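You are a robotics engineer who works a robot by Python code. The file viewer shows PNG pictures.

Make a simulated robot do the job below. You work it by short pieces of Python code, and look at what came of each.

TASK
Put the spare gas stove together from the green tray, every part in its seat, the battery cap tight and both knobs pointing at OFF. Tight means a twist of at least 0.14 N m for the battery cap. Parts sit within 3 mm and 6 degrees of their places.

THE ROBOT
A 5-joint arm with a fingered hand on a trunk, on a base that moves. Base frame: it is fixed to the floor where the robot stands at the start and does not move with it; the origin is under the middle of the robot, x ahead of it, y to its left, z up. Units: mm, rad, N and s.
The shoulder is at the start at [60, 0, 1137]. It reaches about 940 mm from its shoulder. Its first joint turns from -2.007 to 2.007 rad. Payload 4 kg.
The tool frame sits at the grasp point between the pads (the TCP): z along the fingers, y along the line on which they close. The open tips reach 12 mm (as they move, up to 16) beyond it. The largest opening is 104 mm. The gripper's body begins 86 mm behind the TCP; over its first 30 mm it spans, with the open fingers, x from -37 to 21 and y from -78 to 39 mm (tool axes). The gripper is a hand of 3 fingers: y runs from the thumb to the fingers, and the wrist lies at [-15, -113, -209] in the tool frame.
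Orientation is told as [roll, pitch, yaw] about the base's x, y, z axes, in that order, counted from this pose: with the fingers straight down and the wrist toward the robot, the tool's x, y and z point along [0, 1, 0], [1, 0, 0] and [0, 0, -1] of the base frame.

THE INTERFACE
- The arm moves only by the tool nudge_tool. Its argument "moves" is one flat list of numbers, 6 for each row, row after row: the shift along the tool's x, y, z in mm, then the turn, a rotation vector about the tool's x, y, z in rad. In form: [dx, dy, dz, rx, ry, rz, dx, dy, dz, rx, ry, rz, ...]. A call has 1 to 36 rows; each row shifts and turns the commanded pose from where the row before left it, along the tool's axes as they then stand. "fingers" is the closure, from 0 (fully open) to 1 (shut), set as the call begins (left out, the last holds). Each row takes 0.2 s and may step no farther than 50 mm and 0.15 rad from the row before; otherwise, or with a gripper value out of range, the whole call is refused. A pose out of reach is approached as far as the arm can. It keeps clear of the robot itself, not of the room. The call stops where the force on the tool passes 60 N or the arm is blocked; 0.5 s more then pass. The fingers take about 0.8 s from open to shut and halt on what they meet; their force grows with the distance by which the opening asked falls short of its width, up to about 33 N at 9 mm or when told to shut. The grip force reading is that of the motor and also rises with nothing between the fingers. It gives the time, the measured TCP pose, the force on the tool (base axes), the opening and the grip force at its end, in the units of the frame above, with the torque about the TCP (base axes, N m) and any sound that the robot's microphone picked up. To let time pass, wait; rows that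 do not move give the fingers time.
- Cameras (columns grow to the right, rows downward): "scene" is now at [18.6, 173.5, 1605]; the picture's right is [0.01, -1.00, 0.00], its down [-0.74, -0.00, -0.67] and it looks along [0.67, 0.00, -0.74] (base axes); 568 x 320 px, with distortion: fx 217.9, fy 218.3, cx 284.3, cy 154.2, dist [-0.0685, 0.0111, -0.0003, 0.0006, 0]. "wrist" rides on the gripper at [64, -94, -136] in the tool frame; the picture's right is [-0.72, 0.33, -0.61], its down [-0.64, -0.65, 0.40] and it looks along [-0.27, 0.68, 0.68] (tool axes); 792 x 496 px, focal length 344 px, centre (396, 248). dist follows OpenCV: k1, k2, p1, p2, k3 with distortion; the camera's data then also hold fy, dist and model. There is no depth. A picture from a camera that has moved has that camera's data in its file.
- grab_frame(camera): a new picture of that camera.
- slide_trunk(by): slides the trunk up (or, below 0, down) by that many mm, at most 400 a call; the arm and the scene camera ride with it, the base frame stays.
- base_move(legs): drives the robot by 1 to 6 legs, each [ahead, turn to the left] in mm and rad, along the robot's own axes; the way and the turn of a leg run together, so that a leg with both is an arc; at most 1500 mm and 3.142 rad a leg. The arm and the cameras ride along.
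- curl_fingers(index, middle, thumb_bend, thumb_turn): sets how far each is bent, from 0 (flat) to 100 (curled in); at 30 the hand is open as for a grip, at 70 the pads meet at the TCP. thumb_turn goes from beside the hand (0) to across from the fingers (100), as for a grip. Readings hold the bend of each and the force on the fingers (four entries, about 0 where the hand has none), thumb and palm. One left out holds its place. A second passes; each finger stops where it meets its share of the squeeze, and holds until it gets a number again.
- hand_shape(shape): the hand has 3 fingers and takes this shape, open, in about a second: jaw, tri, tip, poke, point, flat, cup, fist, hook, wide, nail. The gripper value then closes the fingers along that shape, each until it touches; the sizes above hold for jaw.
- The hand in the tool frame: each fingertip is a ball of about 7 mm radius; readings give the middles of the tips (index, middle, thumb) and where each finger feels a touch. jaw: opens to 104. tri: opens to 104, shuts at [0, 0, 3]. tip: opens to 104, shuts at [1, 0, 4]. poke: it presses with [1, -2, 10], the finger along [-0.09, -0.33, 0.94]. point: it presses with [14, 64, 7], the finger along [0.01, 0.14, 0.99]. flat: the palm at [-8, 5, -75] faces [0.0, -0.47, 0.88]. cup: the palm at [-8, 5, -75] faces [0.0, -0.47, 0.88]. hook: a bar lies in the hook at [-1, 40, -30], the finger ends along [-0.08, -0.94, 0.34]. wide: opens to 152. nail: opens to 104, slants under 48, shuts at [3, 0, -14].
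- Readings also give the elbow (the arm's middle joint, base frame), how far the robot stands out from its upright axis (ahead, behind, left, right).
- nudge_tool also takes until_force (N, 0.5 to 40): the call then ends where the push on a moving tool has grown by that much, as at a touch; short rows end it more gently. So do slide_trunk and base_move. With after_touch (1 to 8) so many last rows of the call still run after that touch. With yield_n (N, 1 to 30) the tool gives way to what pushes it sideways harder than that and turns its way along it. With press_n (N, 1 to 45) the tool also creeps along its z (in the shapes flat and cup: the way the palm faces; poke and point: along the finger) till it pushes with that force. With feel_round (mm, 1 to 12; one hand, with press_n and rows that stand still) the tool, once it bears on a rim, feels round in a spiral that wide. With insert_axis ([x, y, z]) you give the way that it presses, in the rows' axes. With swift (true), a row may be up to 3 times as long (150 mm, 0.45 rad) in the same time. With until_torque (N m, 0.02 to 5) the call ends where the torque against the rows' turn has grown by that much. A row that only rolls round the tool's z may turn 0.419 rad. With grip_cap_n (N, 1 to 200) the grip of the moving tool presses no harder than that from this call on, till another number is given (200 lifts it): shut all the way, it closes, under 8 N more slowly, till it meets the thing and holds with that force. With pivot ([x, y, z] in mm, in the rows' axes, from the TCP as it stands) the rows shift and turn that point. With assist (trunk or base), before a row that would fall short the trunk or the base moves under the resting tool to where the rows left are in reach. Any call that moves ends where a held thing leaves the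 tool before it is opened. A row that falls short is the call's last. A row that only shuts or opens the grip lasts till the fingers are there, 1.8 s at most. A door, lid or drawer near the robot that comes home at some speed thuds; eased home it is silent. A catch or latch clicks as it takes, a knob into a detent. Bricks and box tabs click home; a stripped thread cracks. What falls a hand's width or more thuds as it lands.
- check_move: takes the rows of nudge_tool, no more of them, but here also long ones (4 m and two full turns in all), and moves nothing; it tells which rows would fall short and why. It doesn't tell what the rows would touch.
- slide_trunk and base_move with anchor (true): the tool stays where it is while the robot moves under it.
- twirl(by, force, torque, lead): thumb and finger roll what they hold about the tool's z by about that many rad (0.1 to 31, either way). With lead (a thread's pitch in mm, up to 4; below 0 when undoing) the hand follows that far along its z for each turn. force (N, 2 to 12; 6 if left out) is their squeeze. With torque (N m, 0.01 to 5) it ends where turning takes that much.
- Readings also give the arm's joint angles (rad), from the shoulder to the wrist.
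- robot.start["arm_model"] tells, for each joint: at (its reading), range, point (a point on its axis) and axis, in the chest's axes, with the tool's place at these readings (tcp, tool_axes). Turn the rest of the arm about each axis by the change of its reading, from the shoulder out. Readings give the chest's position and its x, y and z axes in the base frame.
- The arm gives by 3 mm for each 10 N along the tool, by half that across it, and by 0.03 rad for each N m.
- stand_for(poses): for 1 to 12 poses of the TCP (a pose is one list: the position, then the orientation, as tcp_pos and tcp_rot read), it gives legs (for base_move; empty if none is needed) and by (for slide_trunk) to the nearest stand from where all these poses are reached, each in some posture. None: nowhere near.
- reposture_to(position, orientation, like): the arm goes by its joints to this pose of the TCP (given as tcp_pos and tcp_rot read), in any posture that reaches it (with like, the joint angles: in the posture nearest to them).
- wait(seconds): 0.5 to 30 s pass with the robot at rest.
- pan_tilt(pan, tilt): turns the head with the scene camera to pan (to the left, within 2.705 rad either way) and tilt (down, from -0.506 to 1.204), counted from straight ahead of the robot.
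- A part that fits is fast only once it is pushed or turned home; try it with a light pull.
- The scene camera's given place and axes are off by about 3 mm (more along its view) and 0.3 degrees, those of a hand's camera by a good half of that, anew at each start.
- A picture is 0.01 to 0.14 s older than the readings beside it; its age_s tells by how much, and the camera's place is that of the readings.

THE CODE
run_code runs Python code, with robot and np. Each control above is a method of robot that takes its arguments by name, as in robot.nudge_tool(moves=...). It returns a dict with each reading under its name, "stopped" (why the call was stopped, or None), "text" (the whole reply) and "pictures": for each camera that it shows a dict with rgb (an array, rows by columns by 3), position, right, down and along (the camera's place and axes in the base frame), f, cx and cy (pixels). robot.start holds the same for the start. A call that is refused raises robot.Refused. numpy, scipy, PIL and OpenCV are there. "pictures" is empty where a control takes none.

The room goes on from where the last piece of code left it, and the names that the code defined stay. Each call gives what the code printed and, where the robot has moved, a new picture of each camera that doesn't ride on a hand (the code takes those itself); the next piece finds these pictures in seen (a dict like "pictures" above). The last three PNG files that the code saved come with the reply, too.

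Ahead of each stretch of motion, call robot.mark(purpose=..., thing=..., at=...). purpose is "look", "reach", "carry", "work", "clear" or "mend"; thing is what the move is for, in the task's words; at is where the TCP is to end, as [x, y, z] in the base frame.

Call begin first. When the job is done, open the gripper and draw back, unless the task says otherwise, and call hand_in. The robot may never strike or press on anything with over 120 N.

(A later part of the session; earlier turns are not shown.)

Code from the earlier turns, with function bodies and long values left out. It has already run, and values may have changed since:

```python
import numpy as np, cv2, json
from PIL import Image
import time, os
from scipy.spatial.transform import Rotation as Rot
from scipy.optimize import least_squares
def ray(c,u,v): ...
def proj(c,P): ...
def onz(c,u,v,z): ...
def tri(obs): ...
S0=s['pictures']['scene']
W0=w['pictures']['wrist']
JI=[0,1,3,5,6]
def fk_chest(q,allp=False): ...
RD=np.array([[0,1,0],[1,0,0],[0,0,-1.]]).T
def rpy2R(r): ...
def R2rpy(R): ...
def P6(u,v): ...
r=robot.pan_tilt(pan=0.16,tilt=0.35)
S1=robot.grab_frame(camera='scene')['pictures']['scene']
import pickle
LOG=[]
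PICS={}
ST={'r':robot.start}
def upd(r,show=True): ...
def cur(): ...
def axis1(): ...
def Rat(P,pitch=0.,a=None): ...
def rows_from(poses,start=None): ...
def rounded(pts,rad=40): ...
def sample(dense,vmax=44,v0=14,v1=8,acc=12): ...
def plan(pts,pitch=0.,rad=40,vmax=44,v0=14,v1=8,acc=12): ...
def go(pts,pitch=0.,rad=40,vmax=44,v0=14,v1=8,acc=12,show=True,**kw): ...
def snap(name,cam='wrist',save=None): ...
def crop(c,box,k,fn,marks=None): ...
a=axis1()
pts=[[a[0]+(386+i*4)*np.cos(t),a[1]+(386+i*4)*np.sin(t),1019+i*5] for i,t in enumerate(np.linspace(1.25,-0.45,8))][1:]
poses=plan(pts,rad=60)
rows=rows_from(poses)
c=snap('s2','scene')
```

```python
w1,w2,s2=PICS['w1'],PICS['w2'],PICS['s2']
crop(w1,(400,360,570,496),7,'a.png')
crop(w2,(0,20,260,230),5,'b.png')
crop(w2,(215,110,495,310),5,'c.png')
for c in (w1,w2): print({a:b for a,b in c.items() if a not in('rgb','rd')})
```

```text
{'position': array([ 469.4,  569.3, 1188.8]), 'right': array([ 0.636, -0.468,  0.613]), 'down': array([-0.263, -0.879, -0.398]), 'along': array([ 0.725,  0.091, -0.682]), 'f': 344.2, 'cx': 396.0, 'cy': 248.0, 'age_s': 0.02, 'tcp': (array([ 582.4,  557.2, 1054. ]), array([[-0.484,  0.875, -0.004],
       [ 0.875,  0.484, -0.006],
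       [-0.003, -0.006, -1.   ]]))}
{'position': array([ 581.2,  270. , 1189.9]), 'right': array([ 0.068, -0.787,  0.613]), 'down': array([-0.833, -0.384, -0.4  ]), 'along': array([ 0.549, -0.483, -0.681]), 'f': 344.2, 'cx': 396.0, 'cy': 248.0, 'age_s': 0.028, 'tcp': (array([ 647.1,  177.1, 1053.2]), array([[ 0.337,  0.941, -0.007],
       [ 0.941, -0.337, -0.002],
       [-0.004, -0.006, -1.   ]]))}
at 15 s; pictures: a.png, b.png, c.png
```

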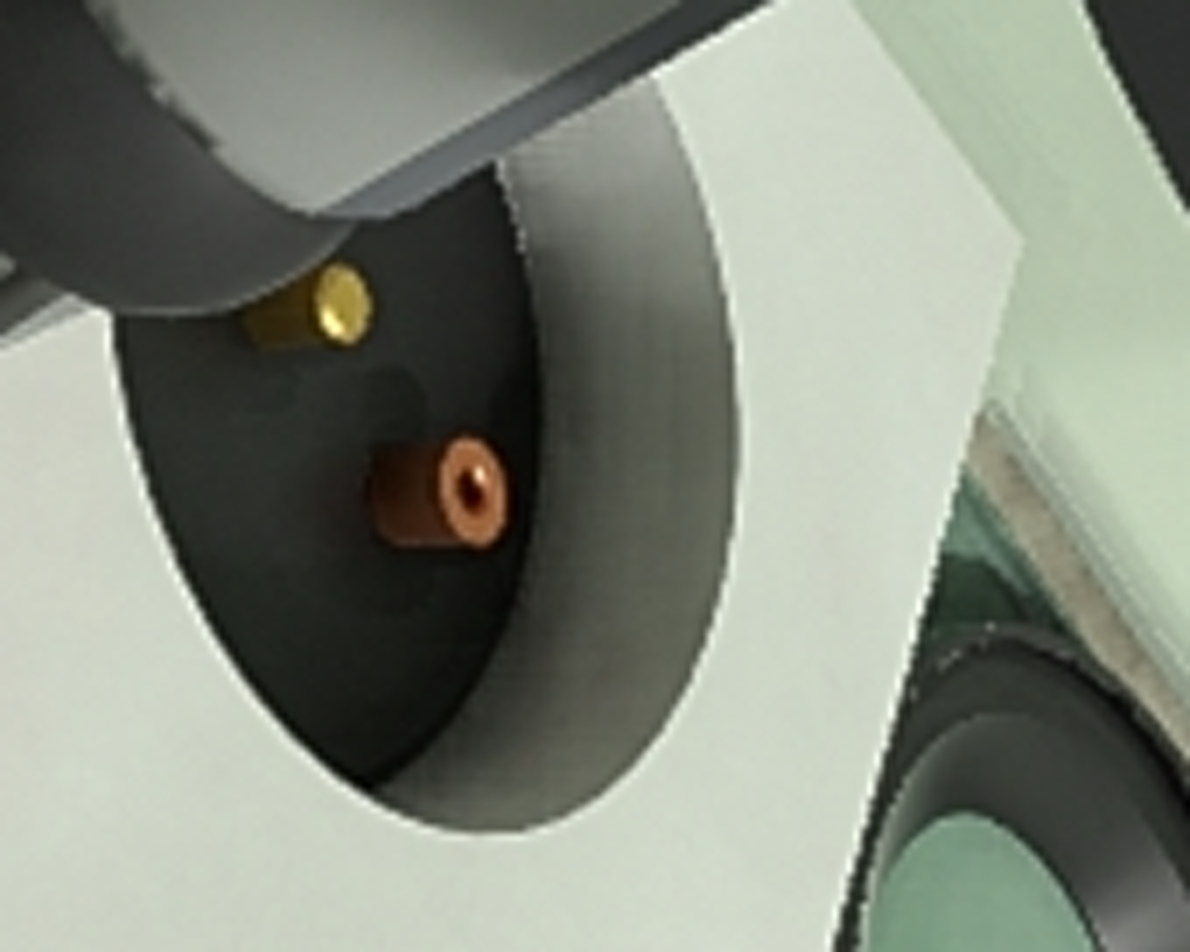

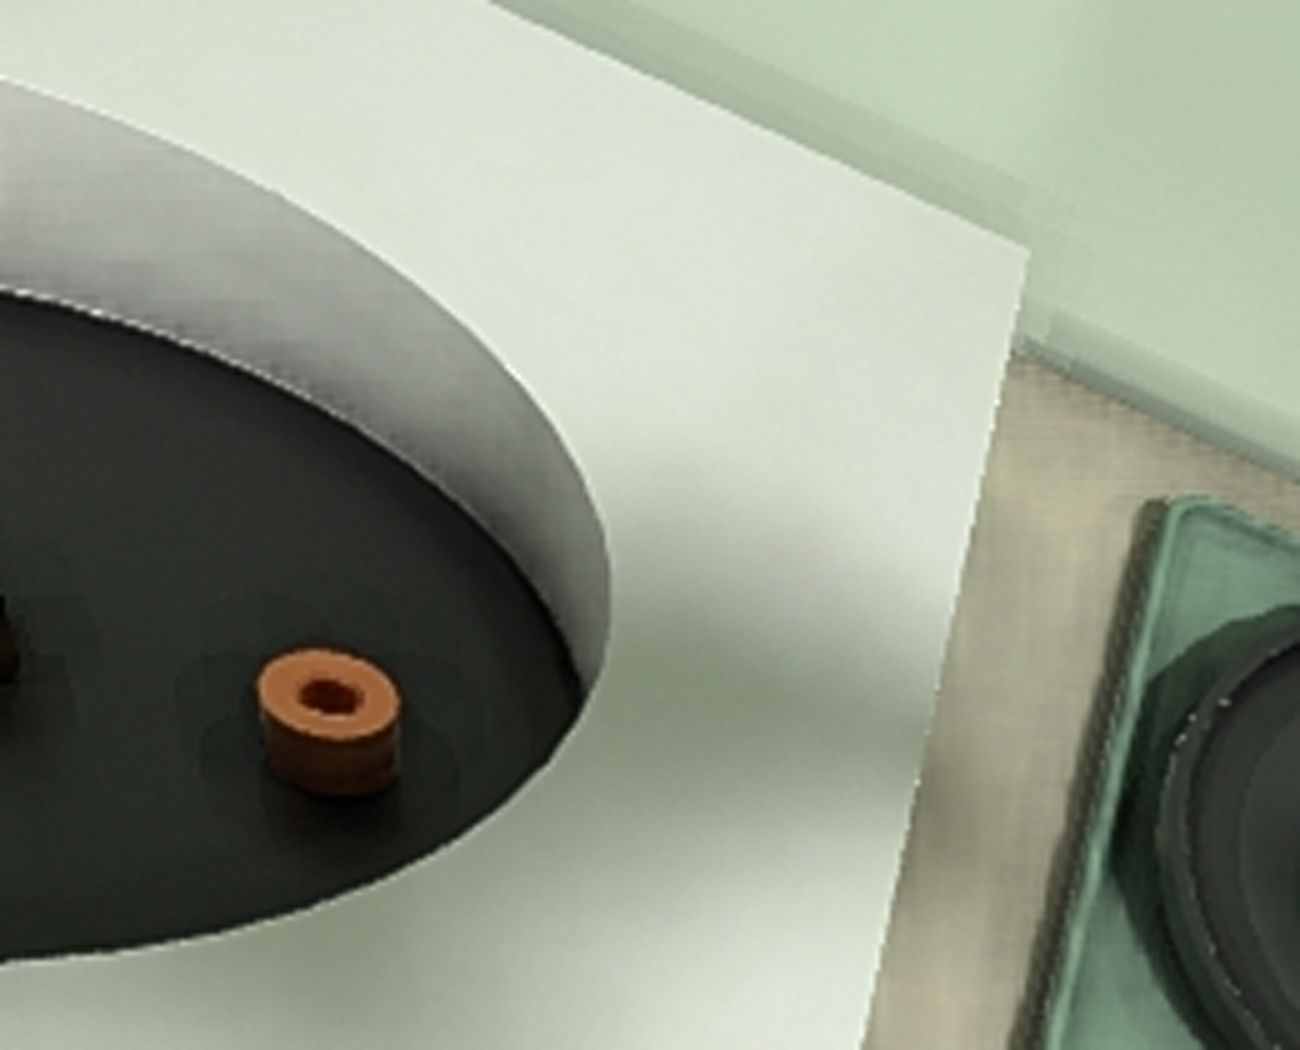

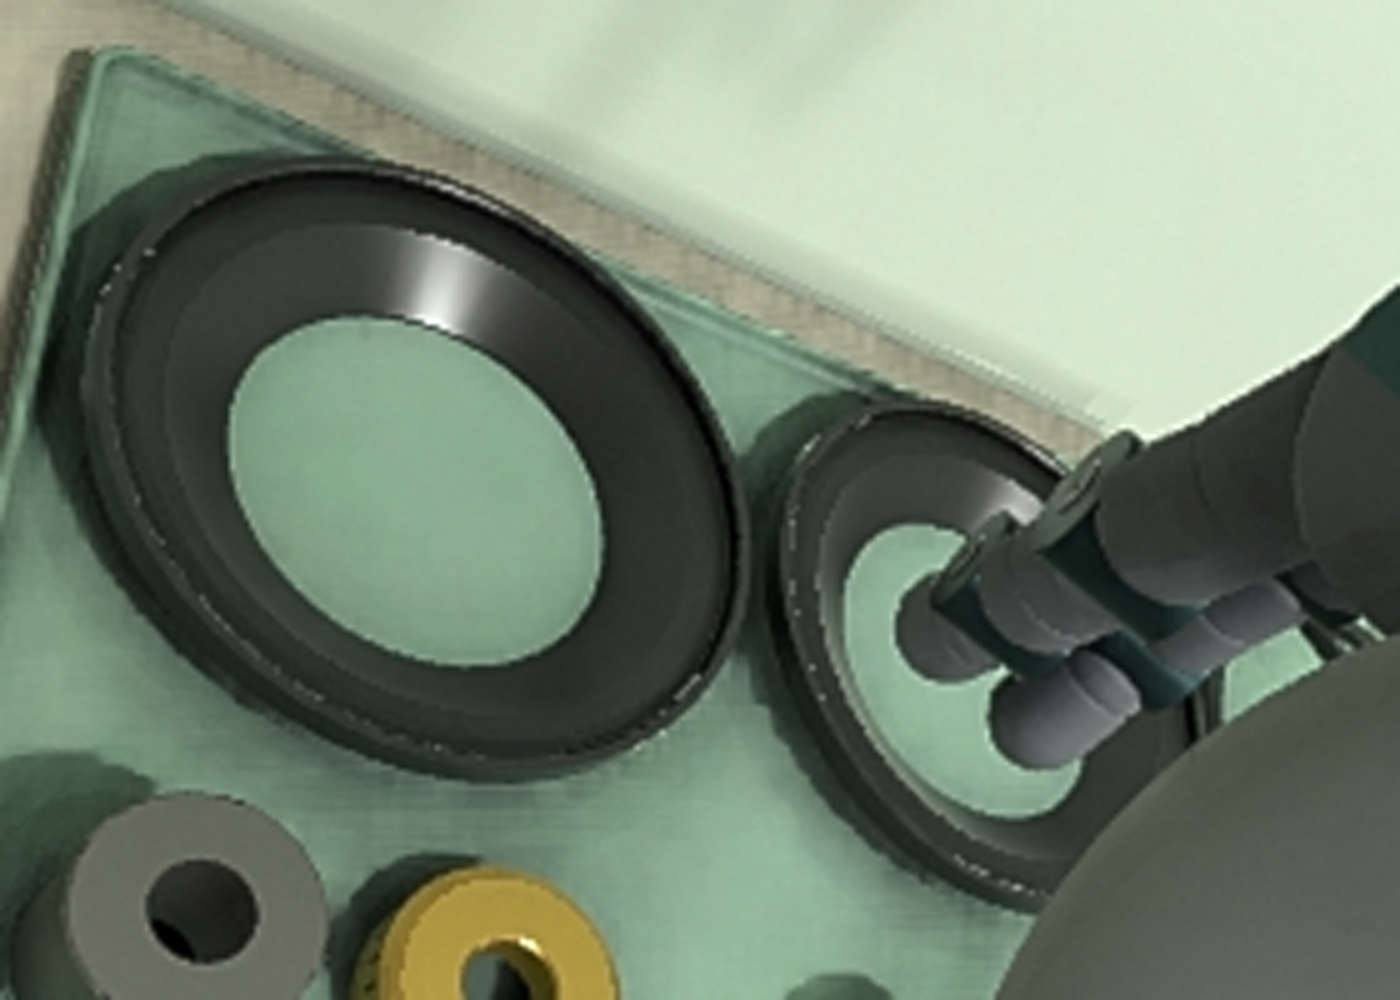

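```python
def cp(box,k,x,y): return box[0]+(x+.5)/k-.5,box[1]+(y+.5)/k-.5
A=((400,360),7);B=((0,20),5);C=((215,110),5);D=((200,100),4);E=((170,250),5);F=((370,350),7)
print('cuR',tri([(w1,*cp(*A,473,491)),(w2,*cp(*B,329,694))]))
print('sBR',tri([(w1,*cp(*A,1023,238)),(w2,*cp(*B,1029,251))]))
G=((0,0),3)
print('sBR scene',tri([(w1,*cp(*A,1023,238)),(w2,*cp(*B,1029,251)),(s2,*cp(*G,970,337)),(S0,*P6(888,150))]))
print('tabFR',tri([(w2,*cp(*F,1324,760)),(S0,*P6(1768,478))]))
print('s1',tri([(w2,*cp(*E,235,996)),(s2,*cp(*G,1085,547)),(S0,*P6(1040,486)),(S1,*cp(*G,930,907))]))
print('s2',tri([(w2,*cp(*E,547,972)),(s2,*cp(*G,1122,543)),(S0,*P6(1107,478)),(S1,*cp(*G,970,906))]))
print('body1',tri([(w2,*cp(*E,426,212)),(s2,*cp(*G,1064,458)),(S0,*P6(1030,343)),(S1,*cp(*G,928,816))]))
print('crown1',tri([(w2,*cp(*E,733,291)),(s2,*cp(*G,1110,464)),(S0,*P6(1121,352)),(S1,*cp(*G,980,824))]))
print('batt',tri([(w2,*cp(*F,818,552)),(S0,*P6(1458,418)),(S1,*cp(*G,1177,891))]))
```

```text
cuR (array([772.971, 372.156, 867.47 ]), [1.7363546262041145, 1.736354626204025])
sBR (array([921.661, 324.367, 894.054]), [1.4345203132106015, 1.4345203132106175])
sBR scene (array([927.53 , 319.929, 894.131]), [4.962996180389415, 5.819471389419889, 6.577378569714254, 3.69884465525128])
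tabFR (array([ 627.625, -377.06 ,  817.318]), [5.099852256801553, 5.099852256801576])
s1 (array([589.803, 184.821, 859.955]), [5.746472504850281, 2.5009718948531634, 2.411000148402267, 1.987167135255507])
s2 (array([597.953, 135.684, 859.308]), [5.592239721540361, 2.7654634672117395, 1.631390848302049, 1.711862866341902])
body1 (array([719.54 , 195.403, 870.601]), [7.078664261178076, 3.952506093722487, 4.323175627329098, 2.988118731880832])
crown1 (array([734.985, 121.209, 844.778]), [6.640740555400435, 2.2885261661256373, 2.7913343406763356, 1.9804166934896459])
batt (array([ 641.42 , -123.154,  873.051]), [4.833045222521045, 4.066886464144284, 0.8055548420281298])
at 15 s; pictures: none, as the robot has not moved
```

```python
W0=dict(W0);W0['tcp']=(np.array(robot.start['tcp_pos']),rpy2R(robot.start['tcp_rot']))
for c in (W0,w1,w2):
    P,R=c['tcp'];Rc=np.array([c['right'],c['down'],c['along']]).T
    print(R.T@(c['position']-P),Rot.from_matrix(R.T@Rc).as_rotvec()*1000)
for i in range(3):
    c=robot.grab_frame(camera='wrist');print(c['text'],c['pictures']['wrist']['position'],c['pictures']['wrist']['along']*1000)
for l in LOG:
    q=np.array(l['joint angles'])[JI];T=fk_chest(q);Cc=np.array(l['chest axes']).T
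    print(l['joint angles'],Cc@T[:3,3]+l['chest position']-l['tcp_pos'],R2rpy(Cc@T[:3,:3])-l['tcp_rot'],l['fingertips'])
from scipy.ndimage import map_coordinates, gaussian_filter
def circ(Cn,r,th): return np.c_[Cn[0]+r*np.cos(th),Cn[1]+r*np.sin(th),np.full(len(th),Cn[2])]
def edges(c,Cn,r,w=2.5,n=72,arc=None,thr=6):
    im=c['rgb'].astype(float);th=np.linspace(0,2*np.pi,n,endpoint=False) if arc is None else np.linspace(arc[0],arc[1],n)
    p=proj(c,circ(Cn,r,th));t=proj(c,circ(Cn,r,th+1e-3))-p;t/=np.linalg.norm(t,axis=1)[:,None];nn=np.c_[t[:,1],-t[:,0]]
    ss=np.arange(-w-1,w+1.01,0.1);out=[]
    for a,b,tt in zip(p,nn,t):
        if not(3<a[0]<im.shape[1]-4 and 3<a[1]<im.shape[0]-4): continue
        pr=0
        for o in(-.6,0,.6):
            q=a+ss[:,None]*b+o*tt
            pr=pr+np.array([map_coordinates(im[...,k],[q[:,1],q[:,0]],order=1) for k in range(3)])/3
        g=np.linalg.norm(pr[:,12:]-pr[:,:-12],axis=0)/np.sqrt(3);sg=(ss[12:]+ss[:-12])/2
        i=np.argmax(g*np.exp(-(sg/(2*w))**2))
        if g[i]<thr or i<3 or i>len(g)-4: continue
        lo,hi=max(0,i-8),min(len(g),i+9);ww=np.clip(g[lo:hi]-0.6*g[i],0,None)
        out.append(a+b*(ww@sg[lo:hi]/ww.sum()))
    return np.array(out)
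def backz(c,uv,z):
    uv=np.atleast_2d(uv)
    if 'dist' in c: return np.array([onz(c,u,v,z) for u,v in uv])
    d=np.array(c['along'])+np.outer((uv[:,0]-c['cx'])/c['f'],c['right'])+np.outer((uv[:,1]-c['cy'])/c['f'],c['down'])
    return c['position']+d*((z-c['position'][2])/d[:,2])[:,None]
def fitc(c,Cn,r,fixr=False,ws=(3,2,1.3),arc=None,n=72,thr=6):
    Cn=np.array(Cn,float)
    for w_ in ws:
        e=edges(c,Cn,r,w_,n,arc,thr);Q=backz(c,e,Cn[2])[:,:2]
        f=lambda x:np.linalg.norm(Q-x[:2],axis=1)-(r if fixr else x[2])
        o=least_squares(f,[Cn[0],Cn[1],r],loss='cauchy',f_scale=0.3);Cn[:2]=o.x[:2]
        if not fixr:r=o.x[2]
    res=f(o.x);return Cn,r,e[np.abs(res)<0.8],float(np.median(np.abs(res)))
def rim(c,pts,z):
    Q=backz(c,np.array(pts),z)[:,:2];A_=np.c_[2*Q,np.ones(len(Q))];x=np.linalg.lstsq(A_,(Q**2).sum(1),rcond=None)[0]
    return np.r_[x[:2],z],np.sqrt(x[2]+x[0]**2+x[1]**2)
def R_(c,box,pts,z): return rim(c,[cp(*box,*p) for p in pts],z)
print('wellL',R_(w1,D,[(88,220),(250,72),(617,400),(440,549),(200,440),(480,170)],894))
print('wellL floor',[R_(w1,D,[(92,217),(220,172),(400,235),(500,340),(541,440),(528,530)],z) for z in (845,850,855)])
print('wellR',R_(w1,A,[(110,320),(200,615),(490,833),(740,430),(655,80)],894),R_(w2,B,[(0,78),(400,275),(611,580),(400,870),(0,962)],894))
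print('whiteL',R_(w1,D,[(224,230),(252,207),(285,240),(256,260)],867.5),R_(w1,D,[(239,232),(254,220),(270,236),(256,248)],867.5))
print('jetL',R_(w1,D,[(326,349),(347,330),(369,353),(348,371)],867.5))
print('cuL',R_(w1,D,[(405,468),(431,445),(462,474),(436,498)],867.5))
print('cuR',R_(w2,B,[(258,688),(320,648),(401,702),(335,740)],867.5),R_(w2,B,[(298,694),(328,678),(364,698),(332,715)],867.5))
print('s1',R_(w2,E,[(164,1008),(250,921),(306,985),(220,1071)],855),R_(w2,E,[(188,1003),(245,946),(284,988),(226,1047)],855))
print('s2',R_(w2,E,[(490,980),(556,904),(605,962),(538,1040)],855),R_(w2,E,[(509,978),(552,926),(587,966),(541,1019)],855))
print('body1',R_(w2,E,[(292,205),(415,91),(553,222),(425,340)],862),R_(w2,E,[(371,210),(425,158),(484,213),(428,265)],862))
print('body1 base',R_(w2,E,[(237,270),(280,355),(365,386),(440,362)],820))
print('crown1',R_(w2,E,[(607,290),(715,166),(846,305),(735,428)],836),R_(w2,E,[(686,285),(730,240),(783,295),(737,341)],838))
print('bcap',R_(w2,E,[(600,645),(697,533),(791,640),(692,754)],845),R_(w2,E,[(546,670),(580,740),(640,765),(560,610)],820))
print('drip1',R_(w2,C,[(82,380),(330,155),(752,550),(520,765),(200,620),(600,262)],835),R_(w2,C,[(229,440),(360,316),(603,540),(480,667)],821))
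```

```text
[  63.882  -94.553 -137.282] [-677.341  837.098 2344.564]
[  64.857  -93.848 -134.435] [-678.066  835.08  2345.637]
[  64.687  -94.189 -136.397] [-676.022  838.412 2345.705]
taken [ 581.2  269.7 1189.8] [ 549.4 -483.4 -681.5]
taken [ 581.2  269.7 1189.8] [ 549.4 -483.4 -681.5]
taken [ 581.2  269.7 1189.8] [ 549.4 -483.4 -681.5]
[-1.213, -0.061, 0.0, 2.512, 0.0, 0.045, 0.01] [-0.566 -1.522 -0.056] [0.001 0.    0.001] [[6.7, 57.2, 2.5], [-10.8, 59.2, 4.0], [0.5, -58.1, 2.9]]
[0.489, -0.061, 0.0, 2.382, 0.0, 0.183, -0.005] [-0.719 -0.963 -0.578] [0.001 0.001 0.001] [[6.7, 57.2, 2.5], [-10.8, 59.2, 4.0], [0.5, -58.1, 2.9]]
[0.489, -0.063, 0.0, 2.384, 0.0, 0.18, -0.005] [ 0.393  2.527 -1.382] [-0.    -0.001  0.   ] [[6.7, 57.2, 2.5], [-10.8, 59.2, 4.0], [0.5, -58.1, 2.9]]
[0.489, -0.063, 0.0, 2.384, 0.0, 0.18, -0.005] [ 0.205  2.467 -0.348] [ 0.001 -0.001  0.001] [[6.7, 57.2, 2.5], [-10.8, 59.2, 4.0], [0.5, -58.1, 2.9]]
[0.49, -0.063, 0.0, 2.386, 0.0, 0.18, -0.005] [-0.61   2.423 -1.121] [ 0.001  0.001 -0.   ] [[6.7, 57.2, 2.5], [-10.8, 59.2, 4.0], [0.5, -58.1, 2.9]]
wellL (array([694.022, 725.558, 894.   ]), np.float64(73.61444309060919))
wellL floor [(array([694.172, 725.65 , 845.   ]), np.float64(76.39459691876436)), (array([690.903, 723.376, 850.   ]), np.float64(75.2835643864896)), (array([687.634, 721.102, 855.   ]), np.float64(74.1725318542195))]
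wellR (array([761.981, 412.694, 894.   ]), np.float64(74.69634806487662)) (array([766.127, 414.5  , 894.   ]), np.float64(75.50103358863103))
whiteL (array([685.8  , 767.123, 867.5  ]), np.float64(8.997871395060525)) (array([685.73 , 766.981, 867.5  ]), np.float64(4.685452527152351))
jetL (array([696.044, 726.703, 867.5  ]), np.float64(6.82010705467316))
cuL (array([703.754, 684.773, 867.5  ]), np.float64(8.86840596411008))
cuR (array([775.044, 372.785, 867.5  ]), np.float64(8.480132892355854)) (array([774.627, 372.504, 867.5  ]), np.float64(3.6744155276471746))
s1 (array([589.073, 189.252, 855.   ]), np.float64(10.234728183612985)) (array([588.905, 189.202, 855.   ]), np.float64(6.908857954693356))
s2 (array([597.05 , 139.618, 855.   ]), np.float64(10.241147610799585)) (array([596.888, 139.601, 855.   ]), np.float64(6.977477653405788))
body1 (array([719.632, 199.773, 862.   ]), np.float64(24.84648390929574)) (array([719.896, 199.798, 862.   ]), np.float64(10.743059394665694))
body1 base (array([721.682, 199.039, 820.   ]), np.float64(25.22185365037227))
crown1 (array([734.789, 124.579, 836.   ]), np.float64(30.320251165198297)) (array([734.934, 124.671, 838.   ]), np.float64(11.984438473581646))
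bcap (array([657.647, 119.729, 845.   ]), np.float64(20.984373873000315)) (array([658.075, 120.077, 820.   ]), np.float64(21.399969834996426))
drip1 (array([875.869, 168.848, 835.   ]), np.float64(91.352441933888)) (array([870.092, 169.595, 821.   ]), np.float64(52.50971800344563))
at 15 s; pictures: none, as the robot has not moved
```

```python
robot.mark(purpose="reach",thing="battery",at=[641,-123,866])
go([[645,-40,990],[640,-120,925]],fingers=0.48,rad=80)
c=snap('w3',save='w.png');print(ST['r']['fingertips'],ST['r']['joint angles'])
P,R=c['tcp'];print(R.T@(c['position']-P))
```

```text
t 17.4 pos [639.8, -117.4, 924.7] rot [0.002, 0.004, -0.859] F [-0.2, -0.2, -0.1] T [0.0, 0.0, -0.02] gap 52.9 gf 0.1 stop None
[[5.9, 33.7, 4.0], [-11.0, 33.6, 4.3], [0.3, -35.3, 3.0]] [0.998, 0.586, 0.0, 1.923, 0.0, -0.01, 0.002]
[  63.759  -93.431 -136.3  ]
at 17 s; pictures: scene, w.png
```

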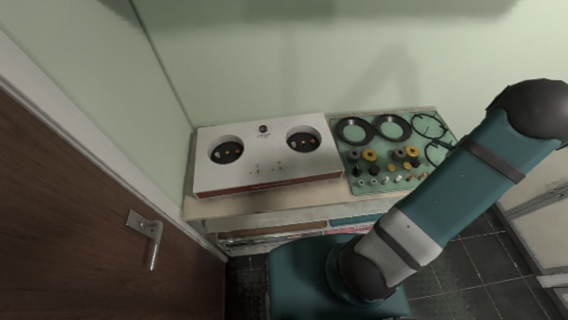

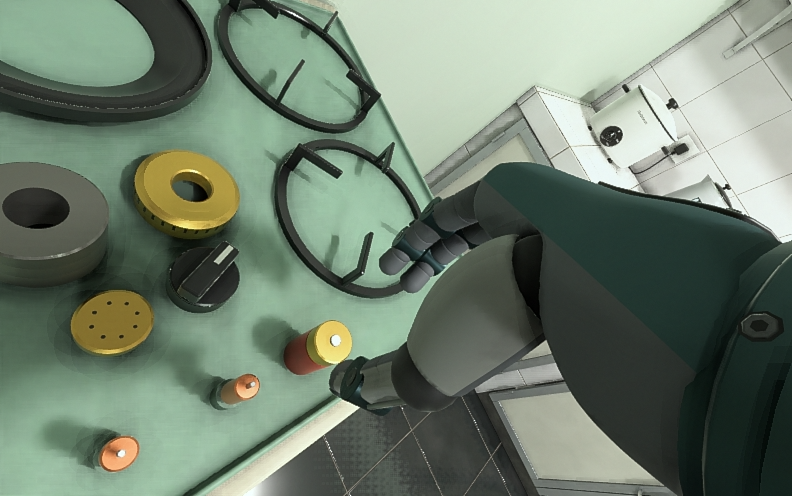

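```python
w3=PICS['w3']
crop(w3,(60,280,400,490),5,'a.png')
crop(w3,(0,130,260,370),5,'b.png')
crop(w3,(200,0,440,310),4,'c.png')
```

```text
at 17 s; pictures: a.png, b.png, c.png
```

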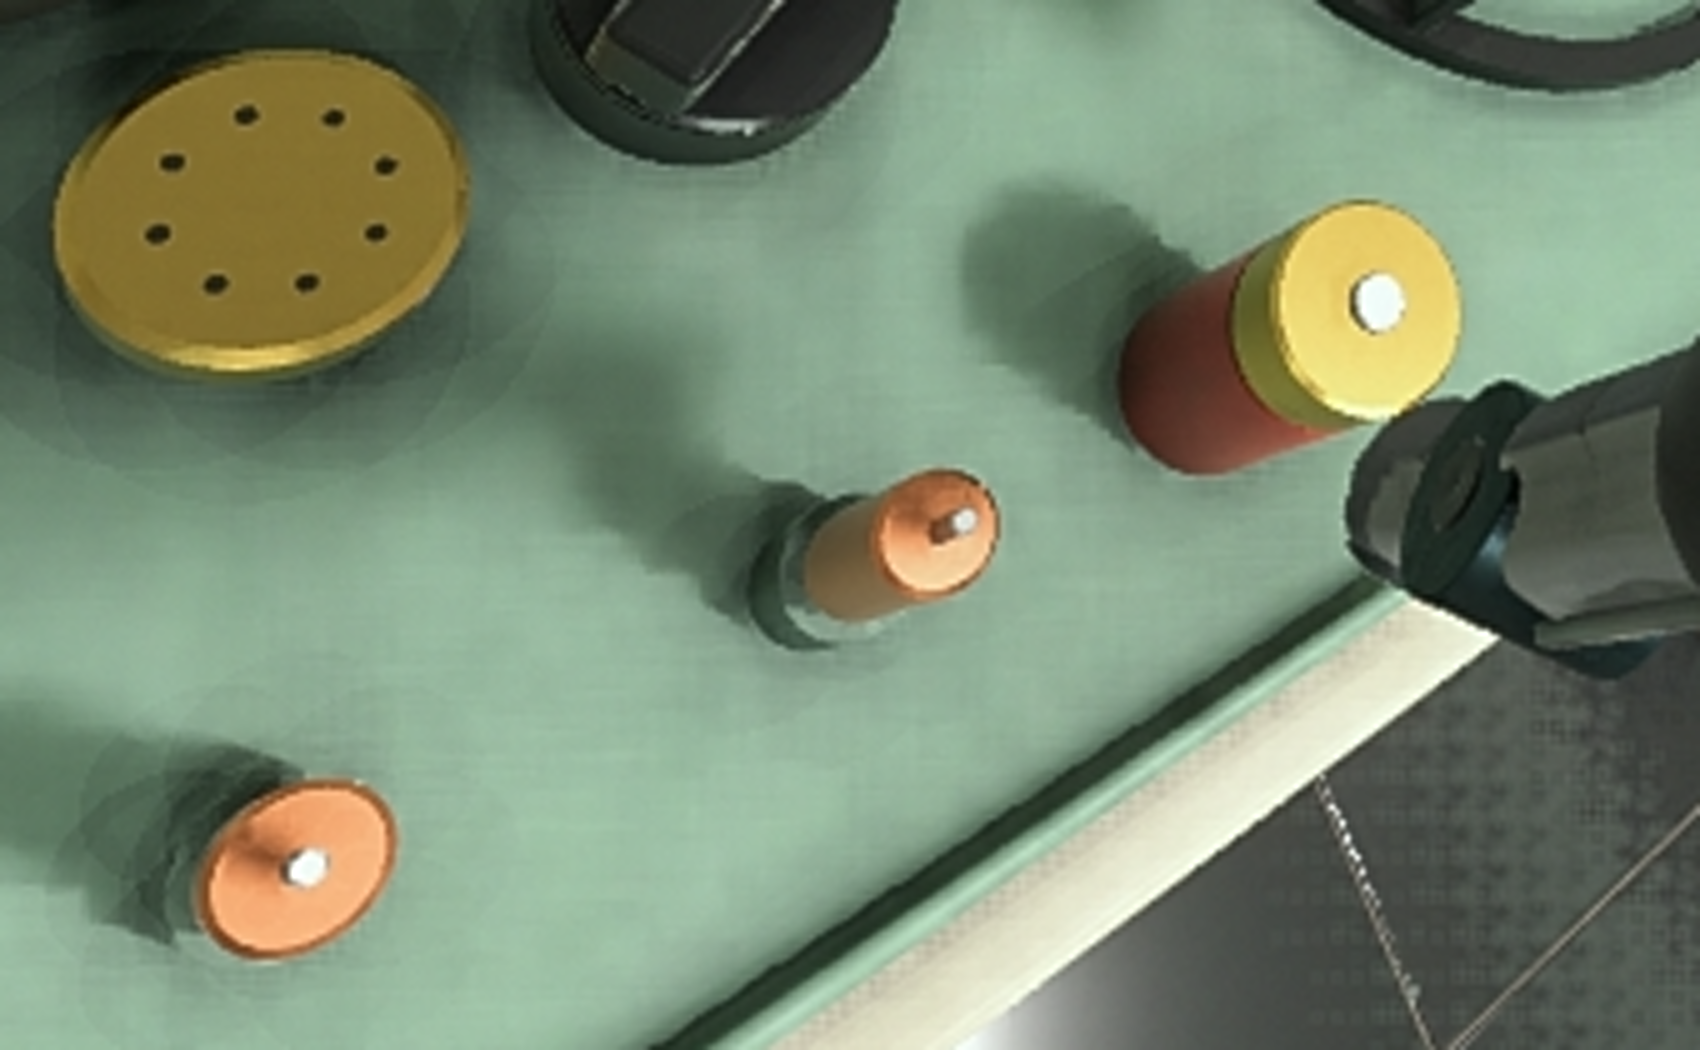

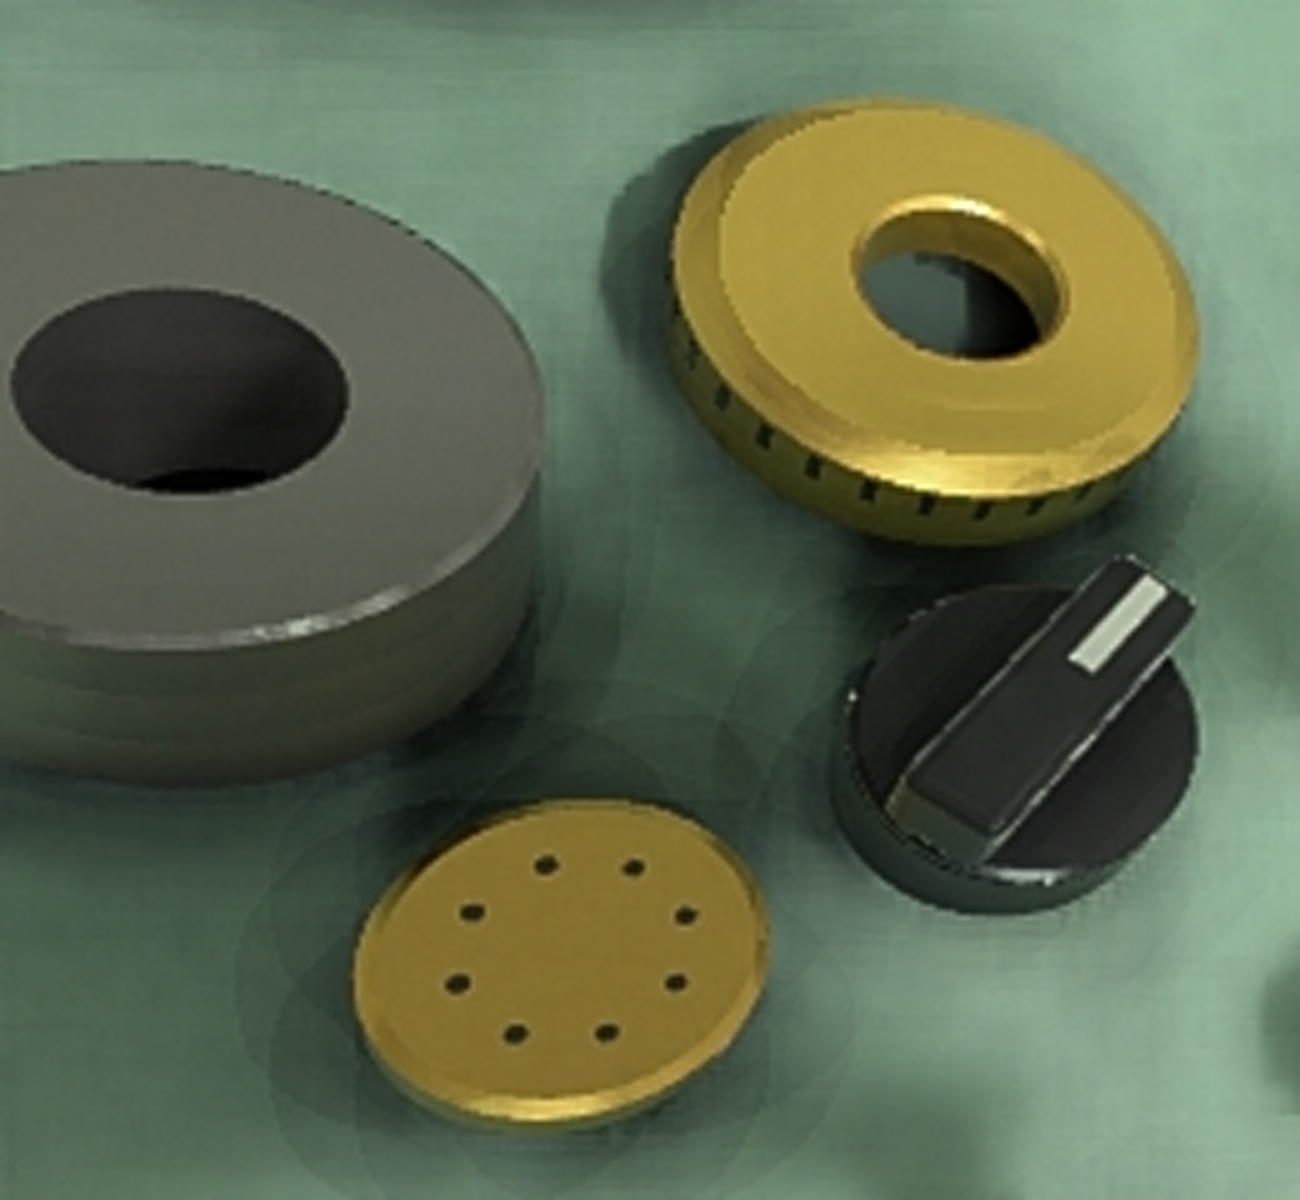

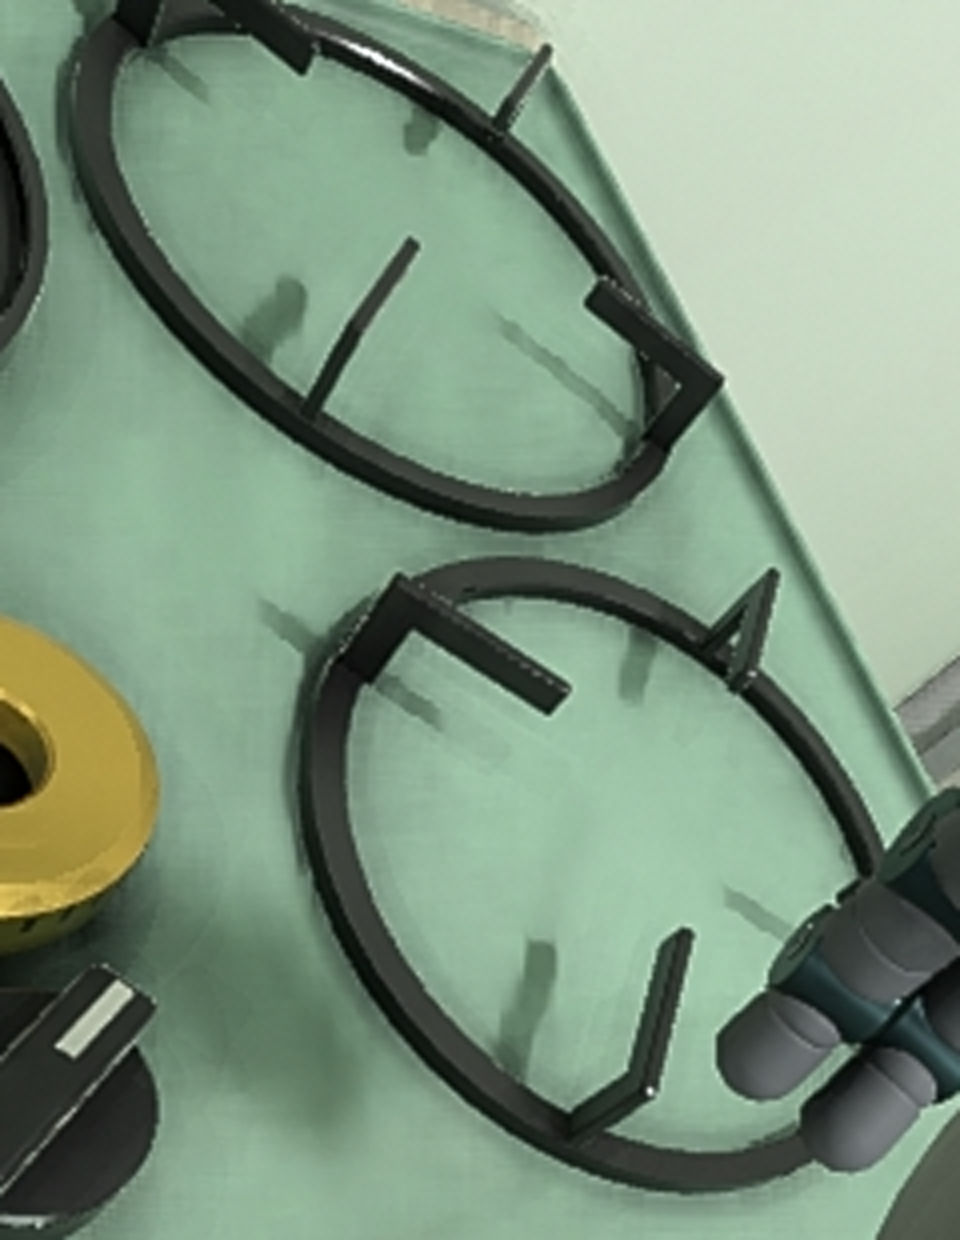

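```python
A3=((60,280),5);B3=((0,130),5);C3=((200,0),4)
print('batt nub',tri([(w2,*cp(*F,825,551)),(w3,*cp(*A3,1380,301))]))
print('t2 tip',tri([(w2,*cp(*F,634,566)),(w3,*cp(*A3,963,519))]))
print('t1 tip',tri([(w2,*cp(*F,404,580)),(w3,*cp(*A3,307,866))]))
print('prong',tri([(w2,*cp(*F,944,200)),(w3,*cp(*C3,684,931))]),tri([(w2,*cp(*F,908,348)),(w3,*cp(*C3,650,1092))]))
print('batt top',R_(w3,A3,[(1273,320),(1362,200),(1461,310),(1375,422)],870),R_(w3,A3,[(1120,380),(1145,445),(1205,474),(1150,315)],820))
print('t2 top',R_(w3,A3,[(874,545),(945,470),(1001,525),(925,602)],862),R_(w3,A3,[(805,575),(820,610),(850,622),(815,535)],834),R_(w3,A3,[(750,595),(770,635),(805,650),(765,550)],820))
print('t1 top',R_(w3,A3,[(196,900),(335,778),(398,840),(265,960)],862))
for c_ in (w2,w3): print(onz(c_,*{id(w2):cp(*F,825,551),id(w3):cp(*A3,1380,301)}[id(c_)],872))
print(proj(w3,cur()[0]+np.array(ST['r']['fingertips'])@cur()[1].T))
crop(w3,(320,210,470,420),6,'a.png',proj(w3,cur()[0]+np.array(ST['r']['fingertips'])@cur()[1].T))
```

```text
batt nub (array([ 639.065, -121.173,  871.13 ]), [0.26770965110829414, 0.26770965110837436])
t2 tip (array([630.509, -66.998, 874.803]), [0.39734462077358484, 0.3973446207735594])
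t1 tip (array([622.343, -14.868, 875.261]), [0.08700399297161712, 0.08700399297151369])
prong (array([ 718.478, -197.039,  849.567]), [0.8387331464377233, 0.8387331464375404]) (array([ 682.067, -167.47 ,  858.427]), [0.3669708458667558, 0.36697084586688833])
batt top (array([ 638.955, -120.167,  870.   ]), np.float64(13.298877951319021)) (array([ 639.093, -121.349,  820.   ]), np.float64(12.645672929444501))
t2 top (array([630.416, -68.456, 862.   ]), np.float64(6.419523137942266)) (array([630.788, -68.841, 834.   ]), np.float64(6.4628349473922215)) (array([630.606, -67.457, 820.   ]), np.float64(7.5481766933866705))
t1 top (array([622.226, -15.077, 862.   ]), np.float64(6.443746713988771))
[ 638.648 -120.171  872.   ]
[ 639.272 -120.587  872.   ]
[[390.631 266.772]
 [411.055 285.079]
 [348.375 382.233]]
at 17 s; pictures: a.png
```

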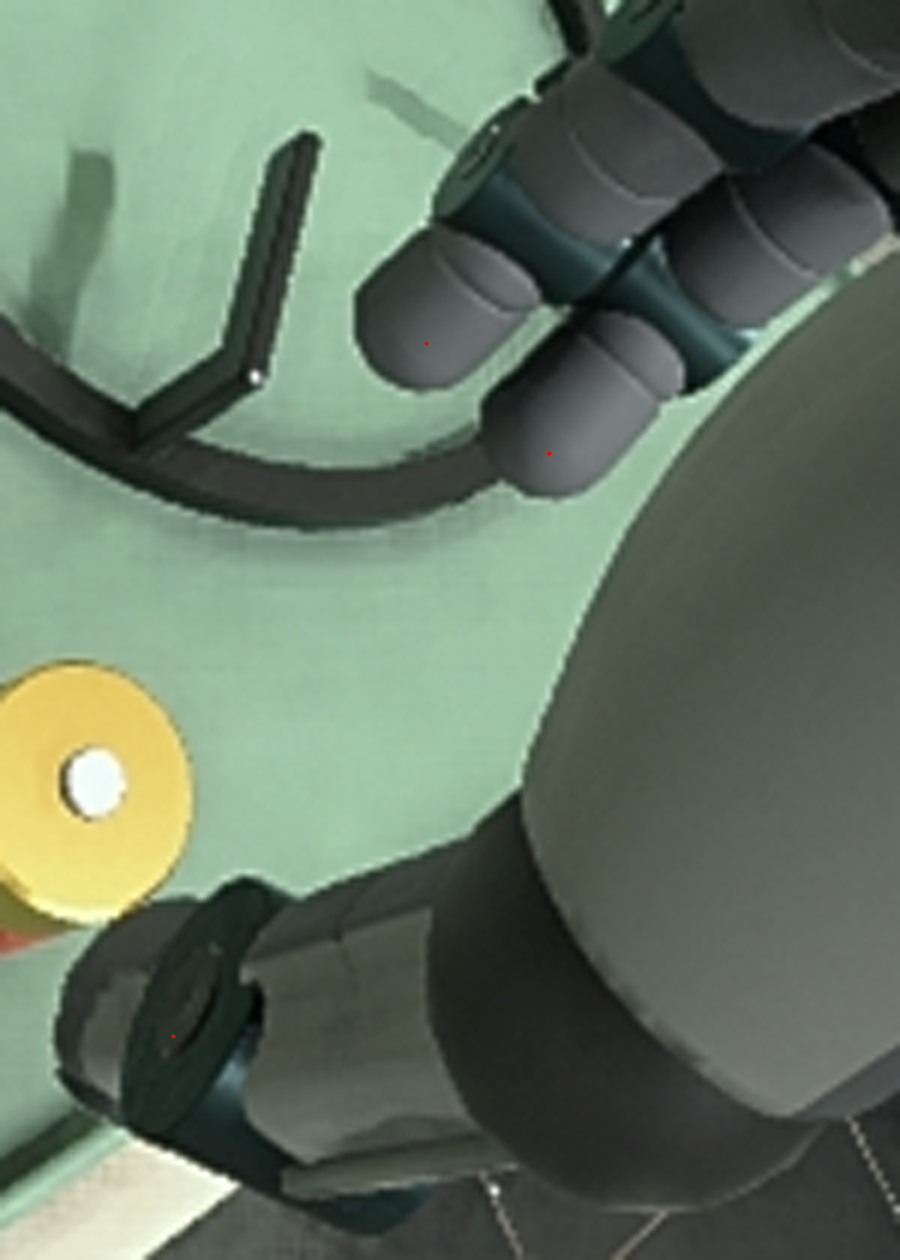

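```python
for mv in ([0,0,0,0,0,0],[0,0,-1000,0,0,0],[1000,0,0,0,0,0],[0,0,-100,0,0,0]):
    o=robot.check_move(moves=mv);print({k:v for k,v in o.items()})
P,R=cur();print(P+np.array(ST['r']['fingertips'])@R.T);print(R*1000)
```

```text
{'stopped': None, 'text': 'every row is in reach\nfingertips at the last pose, as now bent (base frame): [[667.0, -141.0, 921.0], [654.0, -152.0, 921.0], [617.0, -92.0, 922.0]]', 'every row is in reach': '', 'fingertips at the last pose, as now bent (base frame)': [[667.0, -141.0, 921.0], [654.0, -152.0, 921.0], [617.0, -92.0, 922.0]], 'pictures': {}}
{'stopped': None, 'text': 'would fall short: row 1 (row 1: the arm is stretched; short by 471.0 mm and 0.0 rad; no clear posture reaches the last pose from here; with assist the robot looks for a place from which the rows are in reach)\nfingertips at the last pose, as now bent (base frame): [[666.0, -142.0, 1921.0], [653.0, -153.0, 1921.0], [616.0, -93.0, 1922.0]]', 'would fall short': 'row 1 (row 1: the arm is stretched; short by 471.0 mm and 0.0 rad; no clear posture reaches the last pose from here; with assist the robot looks for a place from which the rows are in reach)', 'fingertips at the last pose, as now bent (base frame)': [[666.0, -142.0, 1921.0], [653.0, -153.0, 1921.0], [616.0, -93.0, 1922.0]], 'pictures': {}}
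{'stopped': None, 'text': "would fall short: row 1 (row 1: the arm can't take that pose from this posture; short by 972.0 mm and 0.035 rad; no clear posture reaches the last pose from here; with assist the robot looks for a place from which the rows are in reach)\nfingertips at the last pose, as now bent (base frame): [[1425.0, 512.0, 922.0], [1412.0, 501.0, 922.0], [1375.0, 560.0, 923.0]]", 'would fall short': "row 1 (row 1: the arm can't take that pose from this posture; short by 972.0 mm and 0.035 rad; no clear posture reaches the last pose from here; with assist the robot looks for a place from which the rows are in reach)", 'fingertips at the last pose, as now bent (base frame)': [[1425.0, 512.0, 922.0], [1412.0, 501.0, 922.0], [1375.0, 560.0, 923.0]], 'pictures': {}}
{'stopped': None, 'text': 'every row is in reach\nfingertips at the last pose, as now bent (base frame): [[667.0, -141.0, 1021.0], [654.0, -152.0, 1021.0], [617.0, -92.0, 1022.0]]', 'every row is in reach': '', 'fingertips at the last pose, as now bent (base frame)': [[667.0, -141.0, 1021.0], [654.0, -152.0, 1021.0], [617.0, -92.0, 1022.0]], 'pictures': {}}
[[ 666.276 -139.046  920.577]
 [ 653.413 -150.008  920.244]
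 [ 616.966  -90.462  921.842]]
[[ 757.193  653.19    -1.098]
 [ 653.188 -757.184    4.335]
 [   2.      -4.    -999.99 ]]
at 17 s; pictures: scene
```

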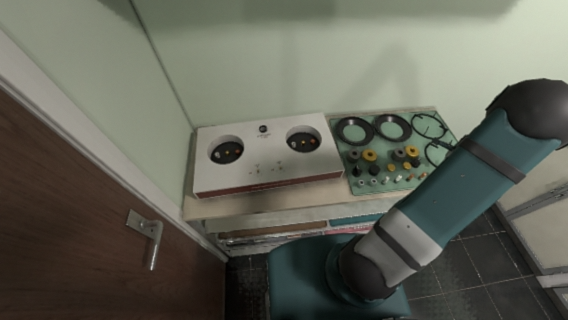

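```python
KEY='fingertips at the last pose, as now bent (base frame)'
rng=np.random.default_rng(0)
def get_cmd(n=8):
    tips=np.array(ST['r']['fingertips']);X=[];Y=[]
    for i in range(n):
        d=rng.uniform(-1,1,3)*(1500 if i>1 else 3)
        if i>1 and i%2==1: d=-dl+rng.uniform(-1,1,3)
        dl=d
        o=robot.check_move(moves=[*map(float,d),0,0,0]);X.append(tips+d);Y.append(np.array(o[KEY]))
    X=np.vstack(X);Y=np.vstack(Y);R=Rot.align_vectors(Y-Y.mean(0),X-X.mean(0))[0].as_matrix()
    return Y.mean(0)-R@X.mean(0),R
t0=time.time()
for i in range(2):
    P,R=get_cmd();print(P,R2rpy(R)*1000,time.time()-t0)
crop(w3,(370,235,440,300),16,'a.png');crop(w2,(385,210,455,275),16,'b.png');crop(w3,(320,345,390,410),16,'c.png')
```

```text
[ 640.359 -118.972  925.031] [   1.413    0.19  -860.221] 4.139081954956055
[ 640.256 -118.989  924.972] [   1.465    0.041 -860.202] 8.25395941734314
at 17 s; pictures: scene, a.png, b.png, c.png
```

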